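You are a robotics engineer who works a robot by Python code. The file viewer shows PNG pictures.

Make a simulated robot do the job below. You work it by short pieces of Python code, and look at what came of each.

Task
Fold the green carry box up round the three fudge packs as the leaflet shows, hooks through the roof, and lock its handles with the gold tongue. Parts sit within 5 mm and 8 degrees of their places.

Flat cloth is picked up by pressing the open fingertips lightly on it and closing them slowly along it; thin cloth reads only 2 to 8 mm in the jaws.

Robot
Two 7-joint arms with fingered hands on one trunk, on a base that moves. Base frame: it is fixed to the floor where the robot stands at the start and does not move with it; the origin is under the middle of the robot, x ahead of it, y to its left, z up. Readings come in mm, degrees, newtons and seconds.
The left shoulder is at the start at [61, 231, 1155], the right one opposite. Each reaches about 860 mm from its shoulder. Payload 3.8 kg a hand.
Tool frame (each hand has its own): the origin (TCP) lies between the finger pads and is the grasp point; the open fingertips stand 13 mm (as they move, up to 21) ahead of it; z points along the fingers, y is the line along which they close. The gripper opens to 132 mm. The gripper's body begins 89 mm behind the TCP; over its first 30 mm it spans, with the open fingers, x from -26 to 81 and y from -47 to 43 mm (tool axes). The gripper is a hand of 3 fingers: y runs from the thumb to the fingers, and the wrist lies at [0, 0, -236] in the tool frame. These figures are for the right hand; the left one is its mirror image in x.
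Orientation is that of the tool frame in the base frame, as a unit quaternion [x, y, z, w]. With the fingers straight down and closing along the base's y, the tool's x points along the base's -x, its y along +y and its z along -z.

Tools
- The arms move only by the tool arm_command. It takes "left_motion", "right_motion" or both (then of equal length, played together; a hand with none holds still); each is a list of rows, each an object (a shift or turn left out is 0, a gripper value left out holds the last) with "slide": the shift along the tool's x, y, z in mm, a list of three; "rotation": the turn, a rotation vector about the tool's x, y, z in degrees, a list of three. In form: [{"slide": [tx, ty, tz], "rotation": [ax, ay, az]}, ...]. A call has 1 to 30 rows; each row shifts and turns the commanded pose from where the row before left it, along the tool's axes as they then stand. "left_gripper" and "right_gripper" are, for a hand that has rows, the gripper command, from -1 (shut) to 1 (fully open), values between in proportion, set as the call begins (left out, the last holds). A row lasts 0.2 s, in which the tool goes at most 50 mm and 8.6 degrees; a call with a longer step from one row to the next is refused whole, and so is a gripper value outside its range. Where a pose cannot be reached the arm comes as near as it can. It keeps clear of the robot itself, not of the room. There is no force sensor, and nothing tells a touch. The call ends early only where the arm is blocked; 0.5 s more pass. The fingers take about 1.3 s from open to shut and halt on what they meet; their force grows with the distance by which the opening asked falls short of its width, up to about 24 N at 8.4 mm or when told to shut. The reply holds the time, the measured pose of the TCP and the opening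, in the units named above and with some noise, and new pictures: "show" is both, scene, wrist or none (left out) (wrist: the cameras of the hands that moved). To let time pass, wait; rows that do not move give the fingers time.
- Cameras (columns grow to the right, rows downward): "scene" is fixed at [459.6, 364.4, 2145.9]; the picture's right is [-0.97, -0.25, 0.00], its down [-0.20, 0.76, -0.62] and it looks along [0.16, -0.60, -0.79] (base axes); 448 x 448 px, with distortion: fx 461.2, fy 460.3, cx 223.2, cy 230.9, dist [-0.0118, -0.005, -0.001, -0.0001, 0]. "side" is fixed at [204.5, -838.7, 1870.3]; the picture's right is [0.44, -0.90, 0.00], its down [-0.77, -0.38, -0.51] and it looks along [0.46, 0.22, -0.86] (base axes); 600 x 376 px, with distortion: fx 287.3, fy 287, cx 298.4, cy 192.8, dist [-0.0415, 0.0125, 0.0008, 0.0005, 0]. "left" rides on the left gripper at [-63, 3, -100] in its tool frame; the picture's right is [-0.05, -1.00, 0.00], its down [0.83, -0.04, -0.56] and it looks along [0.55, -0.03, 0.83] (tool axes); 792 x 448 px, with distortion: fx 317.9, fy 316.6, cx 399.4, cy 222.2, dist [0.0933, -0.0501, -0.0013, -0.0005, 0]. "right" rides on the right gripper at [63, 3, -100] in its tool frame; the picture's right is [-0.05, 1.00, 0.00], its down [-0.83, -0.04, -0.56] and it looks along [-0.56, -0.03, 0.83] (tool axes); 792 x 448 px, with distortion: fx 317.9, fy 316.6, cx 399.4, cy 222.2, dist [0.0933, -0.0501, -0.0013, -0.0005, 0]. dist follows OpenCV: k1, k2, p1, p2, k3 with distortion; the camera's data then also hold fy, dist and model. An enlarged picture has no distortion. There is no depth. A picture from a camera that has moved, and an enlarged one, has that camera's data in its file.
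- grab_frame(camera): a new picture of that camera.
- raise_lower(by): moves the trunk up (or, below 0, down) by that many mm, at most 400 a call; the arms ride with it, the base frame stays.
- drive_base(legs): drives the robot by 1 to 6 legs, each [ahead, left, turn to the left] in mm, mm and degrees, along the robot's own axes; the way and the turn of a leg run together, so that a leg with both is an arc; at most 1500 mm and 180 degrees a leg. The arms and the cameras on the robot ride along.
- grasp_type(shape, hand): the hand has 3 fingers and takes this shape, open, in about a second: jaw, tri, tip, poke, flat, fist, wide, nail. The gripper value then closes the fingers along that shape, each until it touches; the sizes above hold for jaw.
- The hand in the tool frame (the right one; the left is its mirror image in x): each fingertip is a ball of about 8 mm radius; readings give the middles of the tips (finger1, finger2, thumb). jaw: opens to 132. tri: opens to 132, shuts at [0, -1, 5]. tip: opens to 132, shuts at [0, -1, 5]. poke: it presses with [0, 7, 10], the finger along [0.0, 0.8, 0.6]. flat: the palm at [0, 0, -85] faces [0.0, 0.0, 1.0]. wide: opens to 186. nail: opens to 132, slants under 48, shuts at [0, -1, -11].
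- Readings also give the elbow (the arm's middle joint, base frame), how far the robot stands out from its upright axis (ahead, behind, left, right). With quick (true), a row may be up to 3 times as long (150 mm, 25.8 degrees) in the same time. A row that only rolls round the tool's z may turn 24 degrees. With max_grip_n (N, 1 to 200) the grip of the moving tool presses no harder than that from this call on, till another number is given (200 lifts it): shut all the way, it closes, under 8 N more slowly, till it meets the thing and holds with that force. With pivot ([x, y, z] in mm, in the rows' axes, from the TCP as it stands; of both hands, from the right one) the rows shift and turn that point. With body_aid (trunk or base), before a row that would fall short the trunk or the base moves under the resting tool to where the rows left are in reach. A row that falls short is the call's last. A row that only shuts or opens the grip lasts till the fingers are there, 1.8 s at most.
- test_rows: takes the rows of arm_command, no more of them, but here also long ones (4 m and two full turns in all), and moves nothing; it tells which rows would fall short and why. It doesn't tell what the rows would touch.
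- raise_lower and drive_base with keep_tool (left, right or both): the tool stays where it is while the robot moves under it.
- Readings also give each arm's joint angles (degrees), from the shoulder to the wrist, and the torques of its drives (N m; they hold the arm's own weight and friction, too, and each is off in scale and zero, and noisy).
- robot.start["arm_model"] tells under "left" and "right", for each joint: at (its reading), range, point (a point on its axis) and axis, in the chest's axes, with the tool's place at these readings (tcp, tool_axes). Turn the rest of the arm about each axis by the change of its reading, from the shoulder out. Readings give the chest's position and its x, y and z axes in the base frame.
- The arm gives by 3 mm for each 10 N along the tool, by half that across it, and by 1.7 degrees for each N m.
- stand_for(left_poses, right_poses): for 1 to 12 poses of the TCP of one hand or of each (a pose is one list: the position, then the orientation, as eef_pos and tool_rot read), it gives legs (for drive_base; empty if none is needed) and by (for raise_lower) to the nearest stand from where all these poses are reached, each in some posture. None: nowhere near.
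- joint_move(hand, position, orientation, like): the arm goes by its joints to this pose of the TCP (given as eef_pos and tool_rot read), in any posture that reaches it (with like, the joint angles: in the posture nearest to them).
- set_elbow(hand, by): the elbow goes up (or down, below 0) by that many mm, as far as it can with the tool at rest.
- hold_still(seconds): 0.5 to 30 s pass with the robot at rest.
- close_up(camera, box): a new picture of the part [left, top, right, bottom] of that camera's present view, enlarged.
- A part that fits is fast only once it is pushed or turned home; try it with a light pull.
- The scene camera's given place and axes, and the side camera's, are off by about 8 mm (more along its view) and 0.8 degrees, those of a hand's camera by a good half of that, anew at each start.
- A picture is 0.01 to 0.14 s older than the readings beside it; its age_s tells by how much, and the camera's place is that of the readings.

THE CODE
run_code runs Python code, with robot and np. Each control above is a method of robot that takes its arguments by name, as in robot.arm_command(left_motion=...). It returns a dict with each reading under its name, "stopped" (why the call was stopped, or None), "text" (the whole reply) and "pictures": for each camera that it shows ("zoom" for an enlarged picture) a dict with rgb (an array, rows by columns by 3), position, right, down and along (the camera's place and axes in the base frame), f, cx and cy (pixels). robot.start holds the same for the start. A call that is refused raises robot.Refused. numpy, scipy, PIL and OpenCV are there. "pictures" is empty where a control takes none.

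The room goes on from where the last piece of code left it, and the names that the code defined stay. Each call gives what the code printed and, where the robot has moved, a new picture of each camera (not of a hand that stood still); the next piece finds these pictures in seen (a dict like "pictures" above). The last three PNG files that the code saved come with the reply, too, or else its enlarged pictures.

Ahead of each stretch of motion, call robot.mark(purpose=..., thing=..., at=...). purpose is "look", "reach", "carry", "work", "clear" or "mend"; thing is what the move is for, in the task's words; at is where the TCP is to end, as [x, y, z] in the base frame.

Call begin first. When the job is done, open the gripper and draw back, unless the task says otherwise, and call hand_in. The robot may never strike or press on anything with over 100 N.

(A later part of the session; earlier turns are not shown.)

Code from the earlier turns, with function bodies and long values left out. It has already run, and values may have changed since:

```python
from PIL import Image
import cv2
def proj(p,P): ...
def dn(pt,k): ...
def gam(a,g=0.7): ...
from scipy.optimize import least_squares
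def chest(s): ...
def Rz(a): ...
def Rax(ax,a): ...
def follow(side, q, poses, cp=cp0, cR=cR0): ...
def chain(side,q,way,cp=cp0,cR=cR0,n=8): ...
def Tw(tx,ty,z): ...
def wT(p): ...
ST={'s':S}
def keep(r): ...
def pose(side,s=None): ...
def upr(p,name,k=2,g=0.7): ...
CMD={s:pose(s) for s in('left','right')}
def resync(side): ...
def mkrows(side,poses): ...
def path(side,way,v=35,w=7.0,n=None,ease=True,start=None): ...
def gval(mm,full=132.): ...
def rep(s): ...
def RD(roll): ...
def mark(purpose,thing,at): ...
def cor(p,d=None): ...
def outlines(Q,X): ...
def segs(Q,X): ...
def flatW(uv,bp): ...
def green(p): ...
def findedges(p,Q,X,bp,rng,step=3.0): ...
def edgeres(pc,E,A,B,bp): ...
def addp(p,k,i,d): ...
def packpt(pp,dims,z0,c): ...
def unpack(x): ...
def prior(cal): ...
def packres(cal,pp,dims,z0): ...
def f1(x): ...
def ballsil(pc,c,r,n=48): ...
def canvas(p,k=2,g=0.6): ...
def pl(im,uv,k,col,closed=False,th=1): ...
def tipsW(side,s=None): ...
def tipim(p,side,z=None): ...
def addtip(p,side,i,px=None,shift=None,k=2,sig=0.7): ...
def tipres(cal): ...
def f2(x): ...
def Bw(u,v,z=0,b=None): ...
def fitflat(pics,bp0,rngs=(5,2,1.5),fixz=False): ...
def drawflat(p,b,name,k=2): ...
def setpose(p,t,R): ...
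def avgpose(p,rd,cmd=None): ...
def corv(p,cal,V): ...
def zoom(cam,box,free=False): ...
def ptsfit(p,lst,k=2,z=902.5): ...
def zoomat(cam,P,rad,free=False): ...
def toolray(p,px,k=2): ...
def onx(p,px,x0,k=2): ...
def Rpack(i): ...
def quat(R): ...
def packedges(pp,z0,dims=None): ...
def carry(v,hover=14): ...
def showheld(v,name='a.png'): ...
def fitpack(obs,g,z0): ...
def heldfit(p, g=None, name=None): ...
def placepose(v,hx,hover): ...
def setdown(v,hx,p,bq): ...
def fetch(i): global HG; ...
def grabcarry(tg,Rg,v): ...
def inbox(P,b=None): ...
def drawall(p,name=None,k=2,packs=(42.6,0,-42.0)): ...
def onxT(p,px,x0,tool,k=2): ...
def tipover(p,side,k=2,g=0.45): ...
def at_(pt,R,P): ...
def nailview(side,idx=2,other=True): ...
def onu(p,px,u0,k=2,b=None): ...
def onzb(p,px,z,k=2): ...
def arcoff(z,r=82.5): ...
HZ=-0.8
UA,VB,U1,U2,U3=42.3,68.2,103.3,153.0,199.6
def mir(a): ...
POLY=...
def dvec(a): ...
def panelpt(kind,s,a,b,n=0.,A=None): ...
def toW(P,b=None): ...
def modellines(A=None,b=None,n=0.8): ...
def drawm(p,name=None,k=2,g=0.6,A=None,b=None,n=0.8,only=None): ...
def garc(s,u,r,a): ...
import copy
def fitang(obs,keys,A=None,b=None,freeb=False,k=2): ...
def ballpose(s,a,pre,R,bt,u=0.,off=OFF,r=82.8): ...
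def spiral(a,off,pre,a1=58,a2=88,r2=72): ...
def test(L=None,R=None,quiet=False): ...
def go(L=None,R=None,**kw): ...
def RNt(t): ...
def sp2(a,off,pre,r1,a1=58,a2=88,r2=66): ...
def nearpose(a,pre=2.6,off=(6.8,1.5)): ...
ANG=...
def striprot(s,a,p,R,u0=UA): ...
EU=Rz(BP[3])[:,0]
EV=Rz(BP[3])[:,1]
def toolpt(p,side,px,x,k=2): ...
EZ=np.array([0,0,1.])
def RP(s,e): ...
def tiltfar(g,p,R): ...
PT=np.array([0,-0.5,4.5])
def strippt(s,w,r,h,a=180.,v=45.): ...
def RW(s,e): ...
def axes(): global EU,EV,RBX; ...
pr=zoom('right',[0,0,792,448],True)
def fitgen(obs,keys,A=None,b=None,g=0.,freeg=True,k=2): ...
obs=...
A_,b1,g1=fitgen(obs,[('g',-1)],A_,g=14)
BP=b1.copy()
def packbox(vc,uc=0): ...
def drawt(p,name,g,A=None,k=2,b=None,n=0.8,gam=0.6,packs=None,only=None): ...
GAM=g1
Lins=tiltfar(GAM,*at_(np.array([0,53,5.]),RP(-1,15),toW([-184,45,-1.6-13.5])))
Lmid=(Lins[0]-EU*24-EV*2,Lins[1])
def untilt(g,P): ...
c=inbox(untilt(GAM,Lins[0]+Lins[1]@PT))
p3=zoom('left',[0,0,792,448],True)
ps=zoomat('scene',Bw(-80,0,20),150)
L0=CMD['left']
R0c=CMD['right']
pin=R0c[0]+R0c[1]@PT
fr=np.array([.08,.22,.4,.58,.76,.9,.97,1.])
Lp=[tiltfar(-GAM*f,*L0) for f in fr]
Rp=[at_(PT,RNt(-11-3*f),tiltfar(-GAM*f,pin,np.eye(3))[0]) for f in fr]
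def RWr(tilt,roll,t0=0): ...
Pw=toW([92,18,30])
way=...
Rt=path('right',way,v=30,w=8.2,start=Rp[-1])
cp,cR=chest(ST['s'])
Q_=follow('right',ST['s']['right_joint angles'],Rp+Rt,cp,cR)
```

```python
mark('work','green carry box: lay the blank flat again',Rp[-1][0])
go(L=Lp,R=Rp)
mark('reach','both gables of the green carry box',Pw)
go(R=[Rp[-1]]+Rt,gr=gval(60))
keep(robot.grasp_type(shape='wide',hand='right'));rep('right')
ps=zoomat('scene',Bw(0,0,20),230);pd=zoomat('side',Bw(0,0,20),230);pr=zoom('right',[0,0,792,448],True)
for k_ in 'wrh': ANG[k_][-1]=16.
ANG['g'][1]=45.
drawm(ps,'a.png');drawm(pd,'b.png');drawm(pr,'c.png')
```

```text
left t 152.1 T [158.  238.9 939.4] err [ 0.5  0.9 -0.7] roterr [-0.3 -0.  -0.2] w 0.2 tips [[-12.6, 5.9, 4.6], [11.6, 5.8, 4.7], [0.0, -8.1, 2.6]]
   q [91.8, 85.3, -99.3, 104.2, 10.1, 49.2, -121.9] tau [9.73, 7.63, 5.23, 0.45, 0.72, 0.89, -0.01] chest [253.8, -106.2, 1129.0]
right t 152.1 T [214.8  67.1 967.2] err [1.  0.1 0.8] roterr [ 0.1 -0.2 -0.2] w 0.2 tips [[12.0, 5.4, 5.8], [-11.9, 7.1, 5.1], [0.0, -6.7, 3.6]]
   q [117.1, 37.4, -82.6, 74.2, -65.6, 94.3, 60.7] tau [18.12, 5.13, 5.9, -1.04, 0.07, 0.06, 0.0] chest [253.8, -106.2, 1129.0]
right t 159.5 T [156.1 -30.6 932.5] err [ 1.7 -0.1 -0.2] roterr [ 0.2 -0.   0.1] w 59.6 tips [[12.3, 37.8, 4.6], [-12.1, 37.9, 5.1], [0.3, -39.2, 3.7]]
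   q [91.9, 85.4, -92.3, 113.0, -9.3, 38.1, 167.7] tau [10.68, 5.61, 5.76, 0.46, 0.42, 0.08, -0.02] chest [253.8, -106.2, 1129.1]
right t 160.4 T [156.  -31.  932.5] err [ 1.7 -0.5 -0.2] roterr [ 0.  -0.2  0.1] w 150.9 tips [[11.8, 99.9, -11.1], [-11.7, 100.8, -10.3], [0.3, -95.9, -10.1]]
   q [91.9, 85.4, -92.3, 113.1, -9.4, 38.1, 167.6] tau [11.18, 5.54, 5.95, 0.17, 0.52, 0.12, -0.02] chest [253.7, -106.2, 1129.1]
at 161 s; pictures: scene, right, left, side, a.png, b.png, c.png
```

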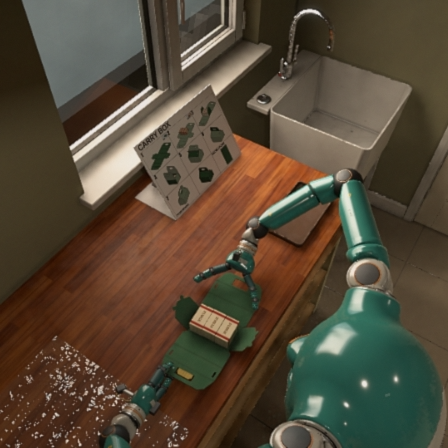

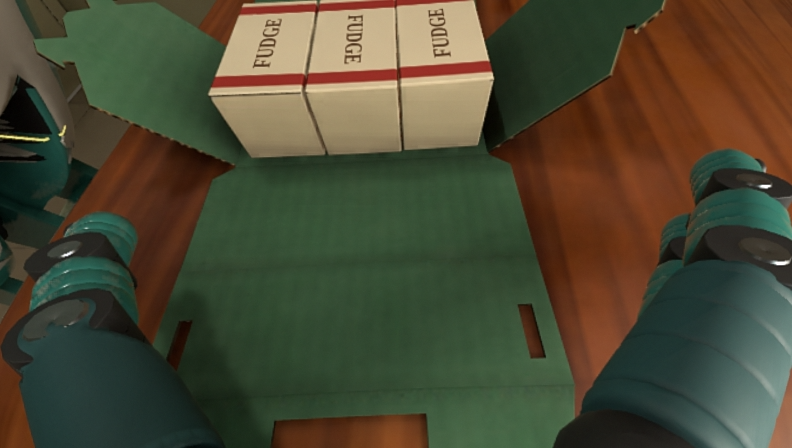

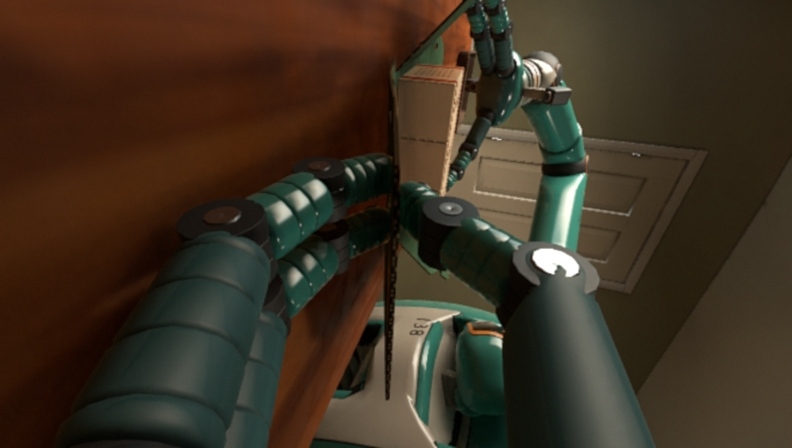

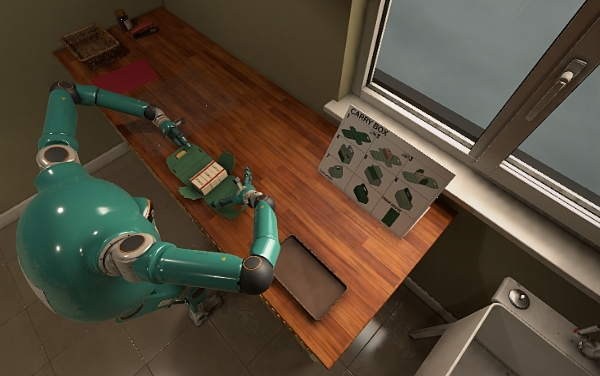

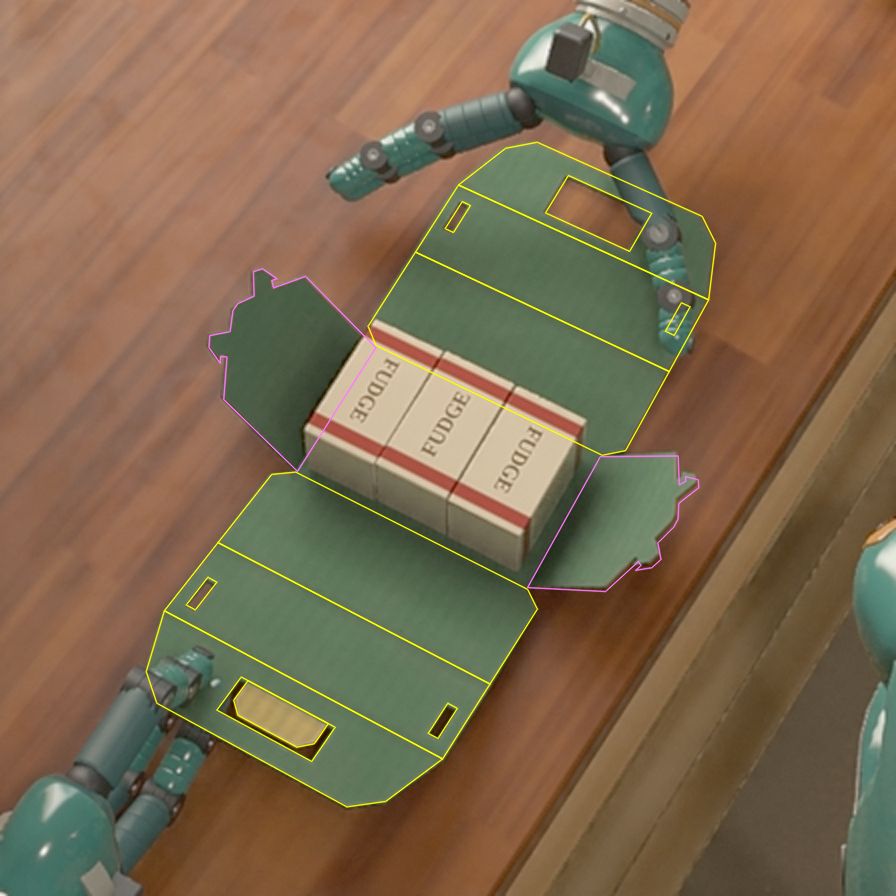

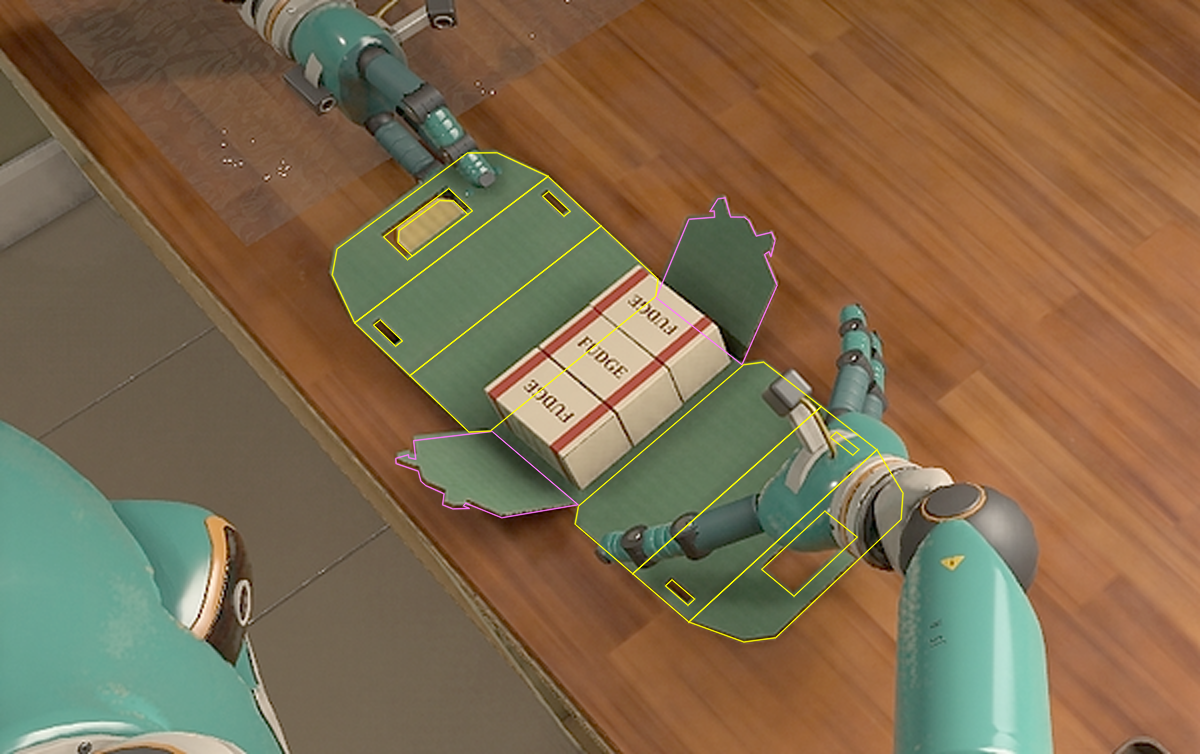

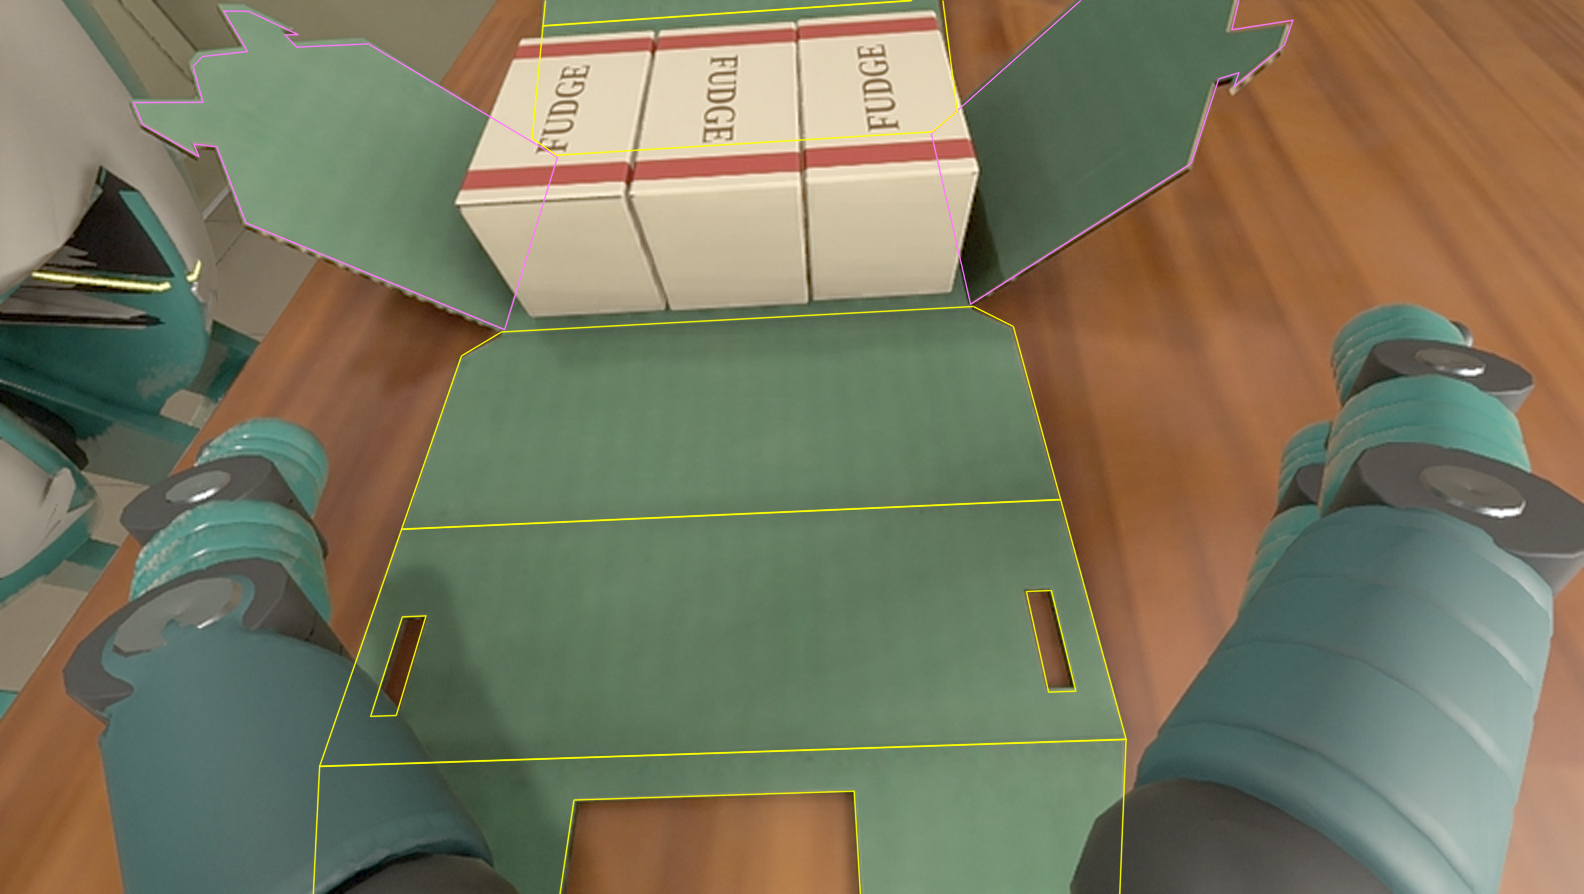

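```python
for nm,px,x in(('thumb PIP',(182,612),10.5),('thumb DIP',(197,486),10),('f PIP',(1473,490),22.5),('f DIP',(1450,362),22)):
    print(nm,toolpt(pr,'right',px,x))
print('balls',toolpt(pr,'right',(262,478),0),toolpt(pr,'right',(1398,372),12))
obs=[(pr,(461,356),'wall',1,50.5,-77.8,.8),(pr,(1013,327),'wall',1,50.5,77.8,.8),(pr,(319,767),'roof',1,153,-77.8,.8),(pr,(1127,739),'roof',1,153,77.8,.8),(pr,(574,800),'handle',1,160,-26.2,.8),(pr,(854,791),'handle',1,160,26.2,.8),
(pr,(246,223),'gable',-1,41.2,127,.8),(pr,(133,101),'gable',-1,21.5,153.9,.8),(pr,(1190,165),'gable',1,41.2,127,.8),(pr,(1290,19),'gable',1,21.5,153.9,.8)]
A_,b1=fitang(obs,[('g',1),('g',-1)],freeb=True)
ANG['g']=A_['g']
FW=np.array([12,101.5,-13]);TW=np.array([0,-101.5,-13.])
def RWy(yaw,roll,e=25): return Rax(EZ,yaw)@RWr(90-e,180+roll)
Ks=[((62,130,33),5,0),((33,134,32),7,0),((33,108,37),6.5,-2),((33,95,41),6,-3),((33,95,41),-1,-3),((31,99,46),-1,0),((31,101.5,50),-1,2)]
K=[at_(FW,RWy(y,r_),toW(F)) for F,y,r_ in Ks]
for p,R in K: print(inbox(p).round(0),'F',inbox(p+R@FW).round(0),'low F',inbox(p+R@(FW*[-1,1,1])).round(0),'T',inbox(p+R@TW).round(0))
Rp=path('right',K,v=10,w=2.5);print(len(Rp),test(None,Rp))
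```

```text
thumb PIP [ 10.5 -69.9 -58.3]
thumb DIP [ 10.  -90.4 -33. ]
f PIP [ 22.5  63.3 -61.5]
f DIP [ 22.   82.8 -36.9]
balls [  0.  -98.1 -17.5] [ 12.   93.4 -21.8]
{('g', 1): np.float64(45.1), ('g', -1): np.float64(44.3)} db [ 0.1 -0.1  0. ] 0.05 res mm [-0.1 -0.  -0.  -0.2  0.  -0.  -0.2  0.  -0.1  0.1  0.   0.1 -0.2 -0.1 -0.1  0.1  0.1 -0.5  0.4  0.1 -0.  -0.   0. ]
[64. 28. 17.] F [ 62. 130.  33.] low F [ 72. 131.  11.] T [ 85. -72.  22.]
[39. 32. 16.] F [ 33. 134.  32.] low F [ 43. 135.  10.] T [ 63. -67.  21.]
[39.  7. 17.] F [ 33. 108.  37.] low F [ 43. 110.  15.] T [ 64. -92.  20.]
[39. -6. 20.] F [33. 95. 41.] low F [43. 97. 19.] T [  64. -105.   21.]
[27. -6. 20.] F [33. 95. 41.] low F [43. 96. 19.] T [  39. -107.   21.]
[23. -2. 30.] F [31. 99. 46.] low F [41. 99. 24.] T [  33. -104.   35.]
[21. -0. 37.] F [ 31. 101.  50.] low F [ 41. 100.  28.] T [  30. -102.   46.]
every row is in reach
17 True
at 161 s; pictures: scene, side
```

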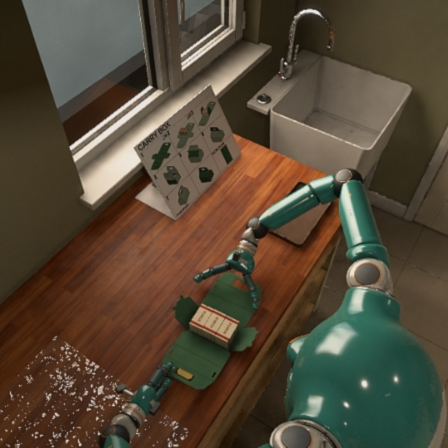

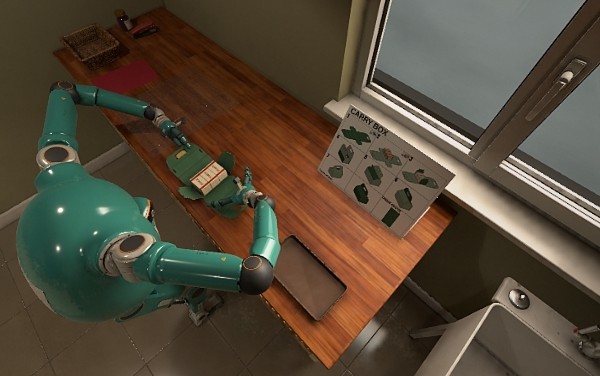

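```python
from matplotlib.path import Path as MP
def sph(chain_,x):
    pts=[];rad=[8,9.5,10.5]
    for i in range(2):
        for t in np.linspace(0,1,9): pts.append([x,*(np.array(chain_[i])*(1-t)+np.array(chain_[i+1])*t),rad[i]*(1-t)+rad[i+1]*t])
    return np.array(pts)
def widefing(tipy):
    # straight finger turning about its knuckle
    out=[]
    for x,sg in((12,1),(-12,1),(0,-1)):
        k=np.array([35.,-93.]);a=np.arcsin((tipy-35)/105.);d=np.array([np.sin(a),np.cos(a)])
        ch=[(k+d*L)*[sg,1] for L in(105,80,47)];out.append(sph(ch,x))
    return out
GPoly=POLY['gable'][0]-[0,VB]
def gclear(S_,p,R,s,g):
    C=inbox(p+S_[:,:3]@R.T);d,m=dvec(g);q=np.stack([s*C[:,1]-VB,C[:,2]-HZ],-1);a=C[:,0];r=q@d;n=-(q@m)
    P2=np.stack([a,r],-1);A0=GPoly;B0=np.roll(GPoly,-1,0);AB=B0-A0
    t=np.clip(((P2[:,None]-A0)*AB).sum(-1)/(AB**2).sum(-1),0,1);dd=np.linalg.norm(P2[:,None]-A0-t[...,None]*AB,axis=-1).min(1)
    dd[MP(GPoly).contains_points(P2)]=0
    c=np.hypot(dd,np.maximum(abs(n)-.8,0))-S_[:,3];i=c.argmin();return c[i],n[i],dd[i],C[i]
def sweep(poses,tipy=102,g0={1:45.,-1:44.},every=1):
    F=widefing(tipy);g=dict(g0)
    for i,(p,R) in enumerate(poses):
        o=[]
        for s,S_ in((1,np.vstack(F[:2])),(-1,F[2])):
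            c0=gclear(S_,p,R,s,g[s])
            while gclear(S_,p,R,s,g[s])[0]<0 and g[s]<110: g[s]+=.25
            c=gclear(S_,p,R,s,g[s]);o.append(f'g{g[s]:.1f} clr{c[0]:.1f} n{c[1]:.1f} off{c[2]:.1f} at{c[3].round(0)}')
        if i%every==0 or i==len(poses)-1: print(i,*o,'lowest',min((inbox(p+S_[:,:3]@R.T)[:,2]-S_[:,3]).min() for S_ in F).round(1))
    return g
Ks=[((62,131,34),5,0),((33,137,32),7,0),((33,112,37),6.5,-3),((33,96,40),5.5,-5.5),((33,95,40),-2,-5.5),((31,99,45),-1.5,-1),((30,101.5,50),-1,2)]
K=[at_(FW,RWy(y,r_),toW(F)) for F,y,r_ in Ks]
Rp=path('right',K,v=9,w=2.5);print(len(Rp),test(None,Rp));g_=sweep(Rp)
for ty in(92,88,86,84,82): print(ty,sweep([Rp[-1]],ty,g_))
```

```text
Traceback (most recent call last):
  File "code86", line 1, in <module>
    from matplotlib.path import Path as MP
ModuleNotFoundError: No module named 'matplotlib'
at 161 s; pictures: none, as the robot has not moved
```

```python
def sph(chain_,x):
    pts=[];rad=[8,9.5,10.5]
    for i in range(2):
        for t in np.linspace(0,1,9): pts.append([x,*(np.array(chain_[i])*(1-t)+np.array(chain_[i+1])*t),rad[i]*(1-t)+rad[i+1]*t])
    return np.array(pts)
def widefing(tipy):
    out=[]
    for x,sg in((12,1),(-12,1),(0,-1)):
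        k=np.array([35.,-93.]);a=np.arcsin((tipy-35)/105.);d=np.array([np.sin(a),np.cos(a)])
        ch=[(k+d*L)*[sg,1] for L in(105,80,47)];out.append(sph(ch,x))
    return out
GPoly=(POLY['gable'][0]-[0,VB]).astype(np.float32)
def gclear(S_,p,R,s,g):
    C=inbox(p+S_[:,:3]@R.T);d,m=dvec(g);q=np.stack([s*C[:,1]-VB,C[:,2]-HZ],-1);a=C[:,0];r=q@d;n=-(q@m)
    dd=np.array([max(0,-cv2.pointPolygonTest(GPoly,(float(x),float(y)),True)) for x,y in zip(a,r)])
    c=np.hypot(dd,np.maximum(abs(n)-.8,0))-S_[:,3];i=c.argmin();return c[i],n[i],dd[i],C[i]
def sweep(poses,tipy=102,g0={1:45.,-1:44.},every=1):
    F=widefing(tipy);g=dict(g0)
    for i,(p,R) in enumerate(poses):
        o=[]
        for s,S_ in((1,np.vstack(F[:2])),(-1,F[2])):
            while gclear(S_,p,R,s,g[s])[0]<0 and g[s]<110: g[s]+=.25
            c=gclear(S_,p,R,s,g[s]);o.append(f'g{g[s]:.1f} clr{c[0]:.1f} n{c[1]:.1f} off{c[2]:.1f} at{c[3].round(0)}')
        if i%every==0 or i==len(poses)-1: print(i,*o,'lowest',min((inbox(p+S_[:,:3]@R.T)[:,2]-S_[:,3]).min() for S_ in F).round(1))
    return g
Ks=[((62,131,34),5,0),((33,137,32),7,0),((33,112,37),6.5,-3),((33,96,40),5.5,-5.5),((33,95,40),-2,-5.5),((31,99,45),-1.5,-1),((30,101.5,50),-1,2)]
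K=[at_(FW,RWy(y,r_),toW(F)) for F,y,r_ in Ks]
Rp=path('right',K,v=9,w=2.5);print(len(Rp),test(None,Rp));g_=sweep(Rp)
for ty in(92,88,86,84,82): print(ty,sweep([Rp[-1]],ty,g_))
```

```text
every row is in reach
19 True
0 g45.0 clr46.7 n5.6 off54.5 at[ 95. 121.  44.] g44.0 clr53.8 n-14.6 off60.2 at[101. -83.  33.] lowest 14.6
1 g45.0 clr40.2 n9.8 off47.3 at[ 87. 124.  41.] g44.0 clr50.1 n-14.1 off56.6 at[ 98. -80.  30.] lowest 11.3
2 g45.0 clr32.1 n14.7 off37.7 at[ 78. 127.  37.] g44.0 clr45.1 n-13.8 off51.5 at[ 93. -76.  26.] lowest 7.5
3 g45.0 clr25.2 n18.6 off28.0 at[ 67. 130.  35.] g44.0 clr40.1 n-14.2 off46.2 at[ 87. -73.  24.] lowest 4.8
4 g45.0 clr19.9 n19.4 off21.1 at[ 60. 131.  34.] g44.0 clr34.4 n-15.3 off39.8 at[ 81. -70.  22.] lowest 3.5
5 g45.0 clr14.4 n14.3 off19.1 at[ 58. 127.  37.] g44.0 clr26.7 n-16.8 off30.8 at[ 72. -67.  21.] lowest 2.6
6 g45.0 clr9.4 n12.2 off14.9 at[ 53. 125.  39.] g44.0 clr20.8 n-18.0 off23.1 at[ 64. -65.  21.] lowest 2.0
7 g45.0 clr5.8 n9.2 off12.8 at[ 51. 122.  40.] g44.0 clr17.9 n-16.9 off20.4 at[ 62. -66.  20.] lowest 2.6
8 g46.8 clr0.1 n5.8 off8.0 at[ 48. 115.  41.] g44.0 clr15.1 n-9.9 off21.2 at[ 62. -74.  18.] lowest 4.5
9 g57.0 clr0.1 n8.2 off5.5 at[ 47. 106.  42.] g44.0 clr15.1 n-1.0 off23.1 at[ 64. -85.  17.] lowest 6.3
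10 g67.5 clr0.0 n7.7 off6.1 at[47. 95. 43.] g44.0 clr17.0 n7.9 off24.0 at[ 65. -95.  14.] lowest 6.3
11 g78.0 clr0.1 n8.0 off5.8 at[47. 86. 45.] g44.0 clr20.0 n15.6 off23.7 at[  65. -103.   11.] lowest 3.3
12 g79.5 clr0.2 n8.1 off5.7 at[47. 85. 45.] g44.0 clr14.6 n14.5 off18.2 at[  59. -103.   12.] lowest 3.1
13 g82.0 clr0.1 n7.2 off6.9 at[48. 82. 46.] g44.0 clr8.1 n10.9 off13.2 at[  54. -100.   15.] lowest 3.1
14 g83.8 clr0.1 n7.8 off6.3 at[47. 81. 46.] g44.0 clr2.3 n7.2 off9.2 at[ 50. -97.  17.] lowest 3.1
15 g83.8 clr0.2 n7.2 off7.3 at[48. 81. 48.] g55.5 clr0.0 n6.8 off6.9 at[ 48. -94.  25.] lowest 10.6
16 g83.8 clr0.8 n9.2 off6.1 at[47. 83. 53.] g71.2 clr0.1 n6.4 off7.8 at[ 49. -89.  40.] lowest 15.2
17 g83.8 clr1.0 n7.6 off8.1 at[49. 82. 58.] g78.2 clr0.1 n8.7 off5.5 at[ 47. -87.  49.] lowest 18.2
18 g83.8 clr1.5 n8.2 off8.3 at[49. 83. 60.] g81.0 clr0.1 n7.1 off7.5 at[ 49. -84.  54.] lowest 19.9
0 g93.0 clr0.0 n8.6 off5.9 at[47. 74. 59.] g92.2 clr0.1 n8.5 off6.1 at[ 47. -75.  53.] lowest 17.1
92 {1: 93.0, -1: 92.25}
0 g96.8 clr0.1 n9.7 off4.2 at[45. 71. 59.] g96.2 clr0.0 n9.4 off4.7 at[ 46. -72.  52.] lowest 16.2
88 {1: 96.75, -1: 96.25}
0 g98.5 clr0.2 n10.1 off3.4 at[45. 70. 58.] g98.2 clr0.1 n9.8 off4.0 at[ 45. -70.  52.] lowest 15.8
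86 {1: 98.5, -1: 98.25}
0 g100.0 clr0.0 n8.6 off6.1 at[47. 66. 60.] g100.0 clr0.0 n9.9 off3.4 at[ 45. -69.  51.] lowest 15.4
84 {1: 100.0, -1: 100.0}
0 g102.2 clr0.1 n8.6 off5.6 at[47. 70. 33.] g102.0 clr0.2 n10.3 off2.8 at[ 44. -68.  51.] lowest 15.0
82 {1: 102.25, -1: 102.0}
at 161 s; pictures: scene, side
```

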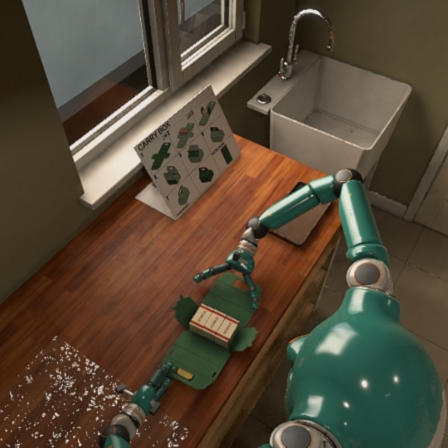

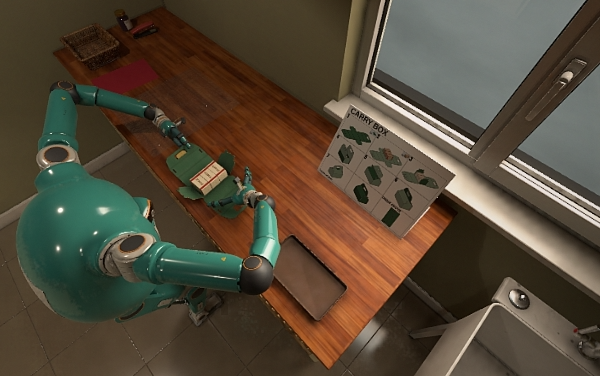

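```python
Ks=[((62,131,35),5,0),((33,137,33),7,0),((33,112,37),6.5,-3),((33,95,40),5.5,-5.5),((33,94,40),-1.5,-5.5),((34,98,44),-1.5,-1),((35,101.5,47),-1.3,2)]
K=[at_(FW,RWy(y,r_),toW(F)) for F,y,r_ in Ks]
Rp=path('right',K,v=9,w=2.2);g_=sweep(Rp,every=4)
for ty in(92,90): sweep([Rp[-1]],ty,g_)
mark('work','both gables: stand them upright',Rp[-1][0])
go(R=Rp)
ps=zoomat('scene',Bw(0,0,30),130);pd=zoomat('side',Bw(0,0,30),130);pr=zoom('right',[0,0,792,448],True)
A_=copy.deepcopy(ANG);A_['g']={1:75,-1:75}
drawm(ps,'a.png',A=A_);drawm(pd,'b.png',A=A_);drawm(pr,'c.png',A=A_)
```

```text
0 g45.0 clr46.7 n5.5 off54.5 at[ 95. 121.  45.] g44.0 clr53.8 n-14.7 off60.2 at[101. -83.  34.] lowest 14.7
4 g45.0 clr19.7 n18.7 off21.5 at[ 60. 131.  35.] g44.0 clr34.7 n-16.0 off39.9 at[ 81. -70.  23.] lowest 4.5
8 g45.8 clr0.0 n4.8 off8.4 at[ 48. 116.  41.] g44.0 clr15.3 n-10.7 off21.1 at[ 62. -73.  19.] lowest 4.9
12 g80.2 clr0.0 n8.0 off5.6 at[47. 84. 45.] g44.0 clr16.7 n14.9 off20.5 at[  62. -103.   12.] lowest 3.1
16 g84.8 clr1.7 n7.8 off8.8 at[50. 81. 49.] g55.8 clr0.1 n7.5 off6.0 at[ 47. -97.  28.] lowest 11.7
19 g84.8 clr5.7 n12.3 off9.9 at[51. 86. 55.] g76.0 clr0.1 n7.8 off6.3 at[ 47. -89.  49.] lowest 16.9
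0 g89.2 clr0.1 n9.3 off4.5 at[46. 78. 53.] g88.8 clr0.1 n7.6 off7.0 at[ 48. -77.  49.] lowest 14.1
0 g91.5 clr0.0 n7.7 off6.7 at[48. 74. 54.] g91.2 clr0.1 n8.2 off6.2 at[ 47. -75.  48.] lowest 13.6
right t 165.0 T [130.8  33.7 936.9] err [ 0.5 -1.5  0.4] roterr [-0.1  0.1  0.1] w 185.8 tips [[11.6, 101.5, -11.6], [-11.2, 102.0, -13.0], [0.0, -102.2, -16.2]]
   q [110.4, 78.7, -111.5, 121.6, 8.9, 23.3, 157.2] tau [11.46, 2.02, 5.75, -0.08, 0.26, 0.37, -0.02] chest [255.1, -106.6, 1124.7]
at 165 s; pictures: scene, right, side, a.png, b.png, c.png
```

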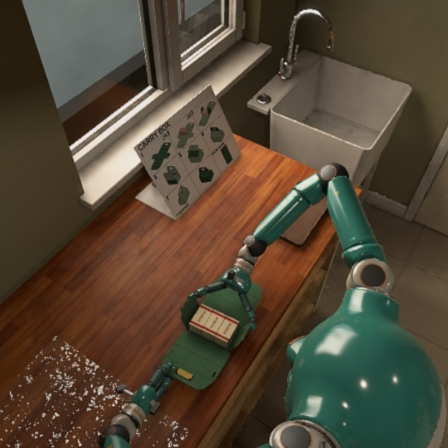

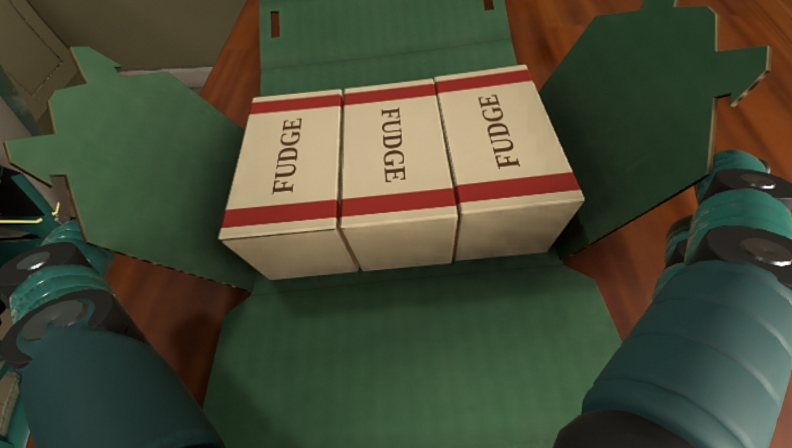

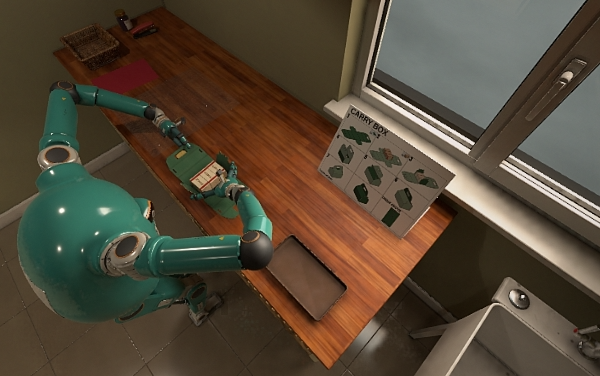

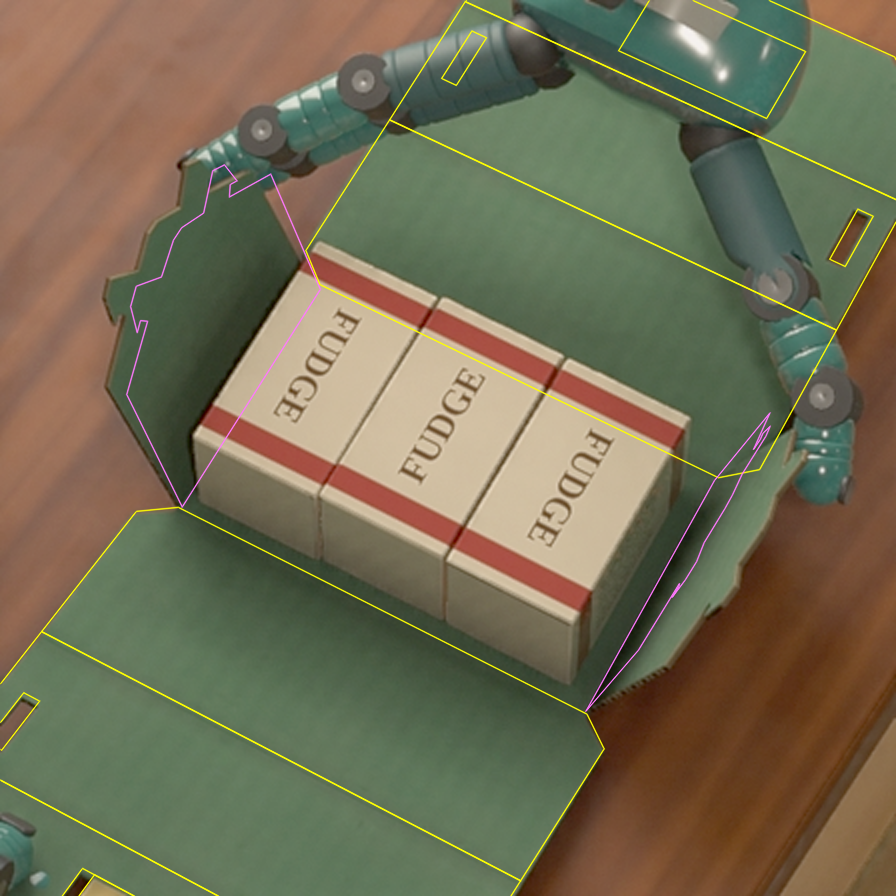

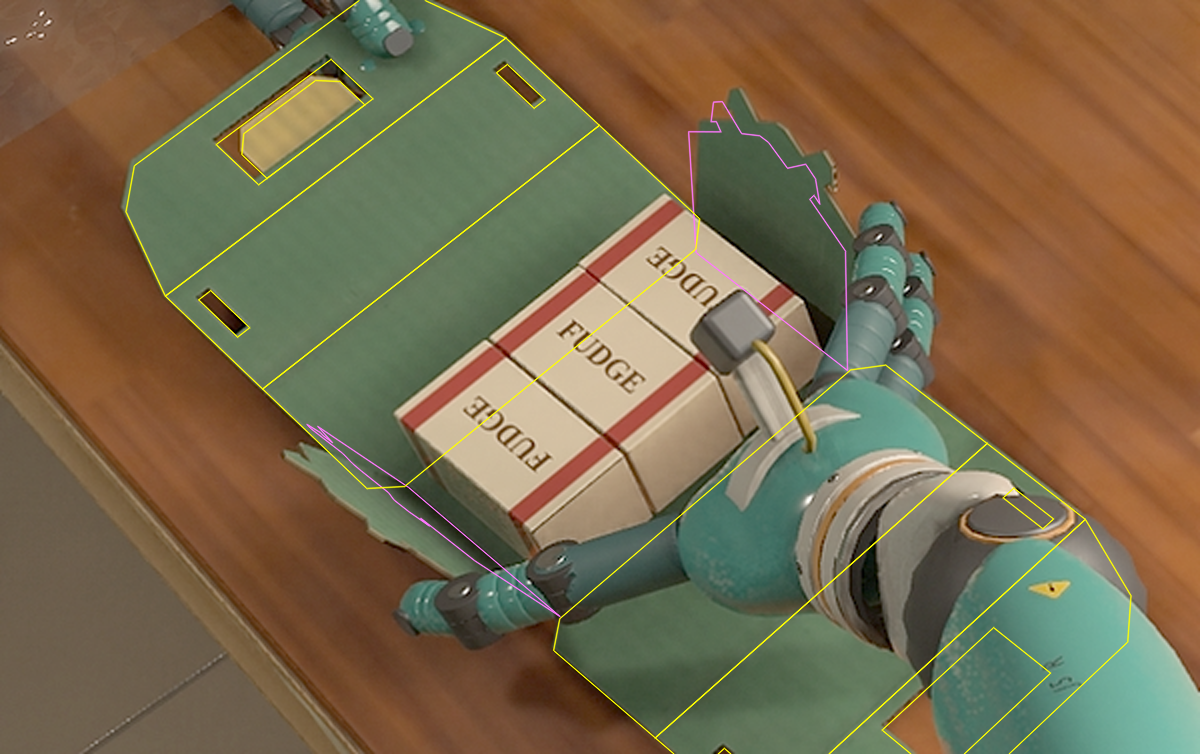

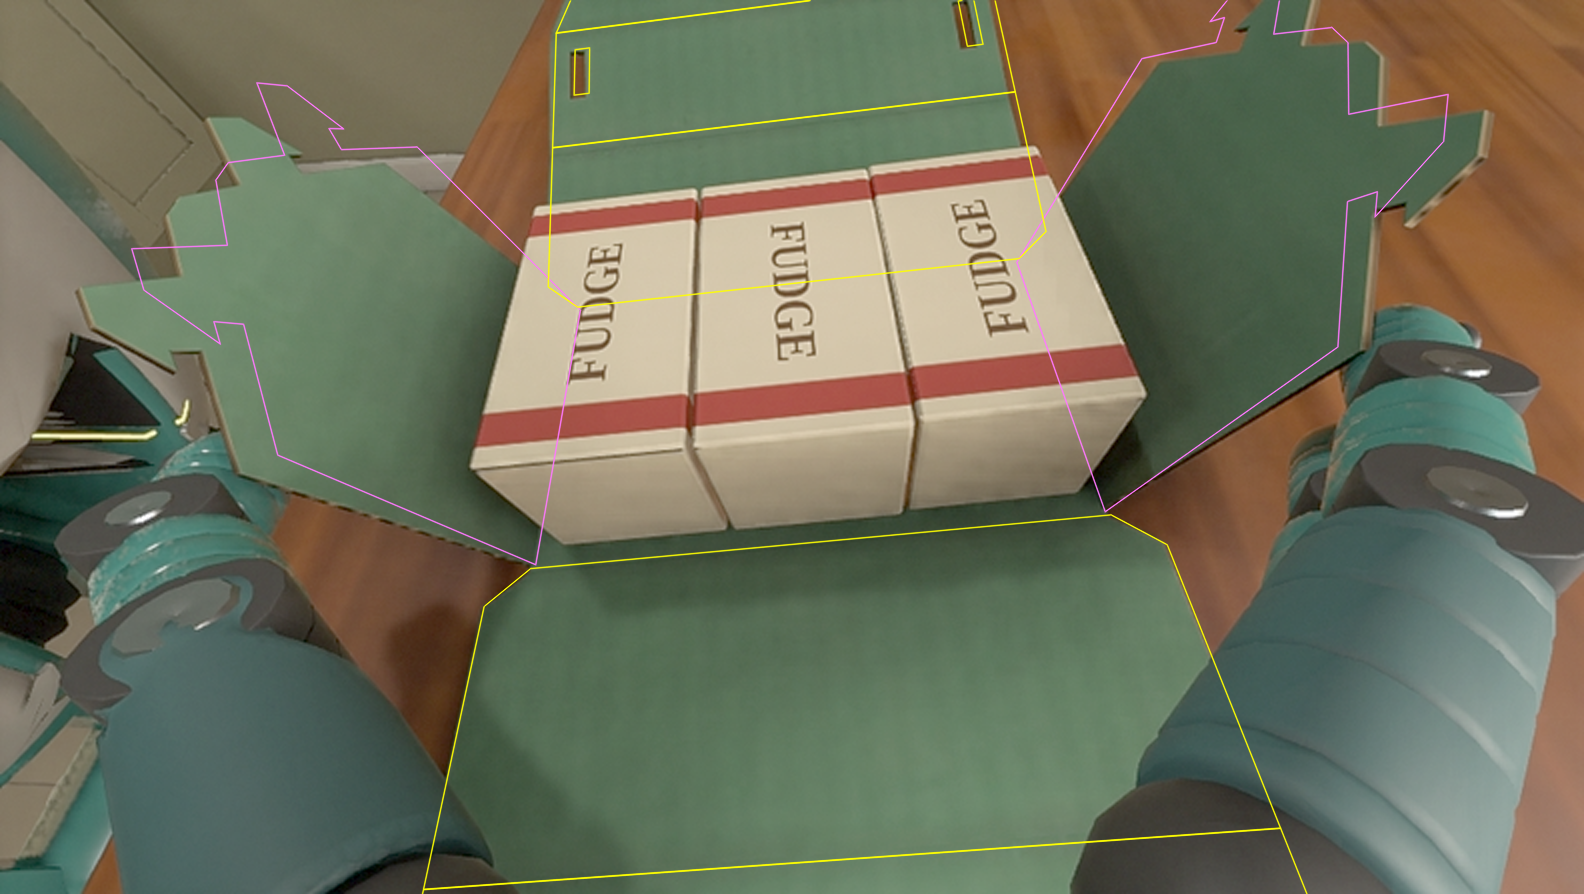

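```python
obs=[(pr,(484,606),'wall',1,50.5,-77.8,.8),(pr,(1166,545),'wall',1,50.5,77.8,.8),(pr,(1109,515),'wall',1,42.3,68.2,.8),
(pr,(238,473),'gable',-1,41.2,127,.8),(pr,(84,290),'gable',-1,21.5,153.9,.8),(pr,(211,118),'gable',-1,-21.5,153.9,.8),(pr,(1361,350),'gable',1,41.2,127,.8),(pr,(1484,111),'gable',1,21.5,153.9,.8),(pr,(1158,64),'gable',1,-41.2,127,.8)]
A_,b1=fitang(obs,[('g',1),('g',-1)],A=A_,freeb=True)
print(inbox(tipsW('right')).round(1))
go(R=[CMD['right']],gr=gval(162,186),max_grip_n=12)
print(inbox(tipsW('right')).round(1))
ps=zoomat('scene',Bw(0,0,30),130);pd=zoomat('side',Bw(0,0,30),130);pr=zoom('right',[0,0,792,448],True)
A_['g']={1:90,-1:90}
drawm(ps,'a.png',A=A_);drawm(pd,'b.png',A=A_);drawm(pr,'c.png',A=A_)
```

```text
{('g', 1): np.float64(70.8), ('g', -1): np.float64(65.7)} db [ 0.3 -0.   0. ] -0.03 res mm [-0.2  0.3  0.2  0.2  0.4  0.2  0.2 -0.4 -0.9 -0.9 -0.4 -0.2  0.   0.1  0.2 -1.   0.1 -0.3 -0.  -0.  -0. ]
[[  35.2  101.9   46.3]
 [  46.1  101.4   26.2]
 [  37.  -102.2   44.4]]
right t 165.9 T [131.3  33.7 937. ] err [ 1.  -1.5  0.5] roterr [-0.1  0.1  0.1] w 166.9 tips [[11.5, 90.0, -4.8], [-12.3, 90.0, -4.6], [-0.4, -88.0, -5.8]]
   q [110.4, 78.7, -111.5, 121.5, 8.9, 23.3, 157.2] tau [11.93, 2.77, 5.56, 0.4, 0.26, 0.42, 0.0] chest [255.2, -106.6, 1124.8]
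[[ 28.7  91.1  43.8]
 [ 38.6  90.   22.2]
 [ 28.3 -87.3  39.3]]
at 166 s; pictures: scene, right, side, a.png, b.png, c.png
```

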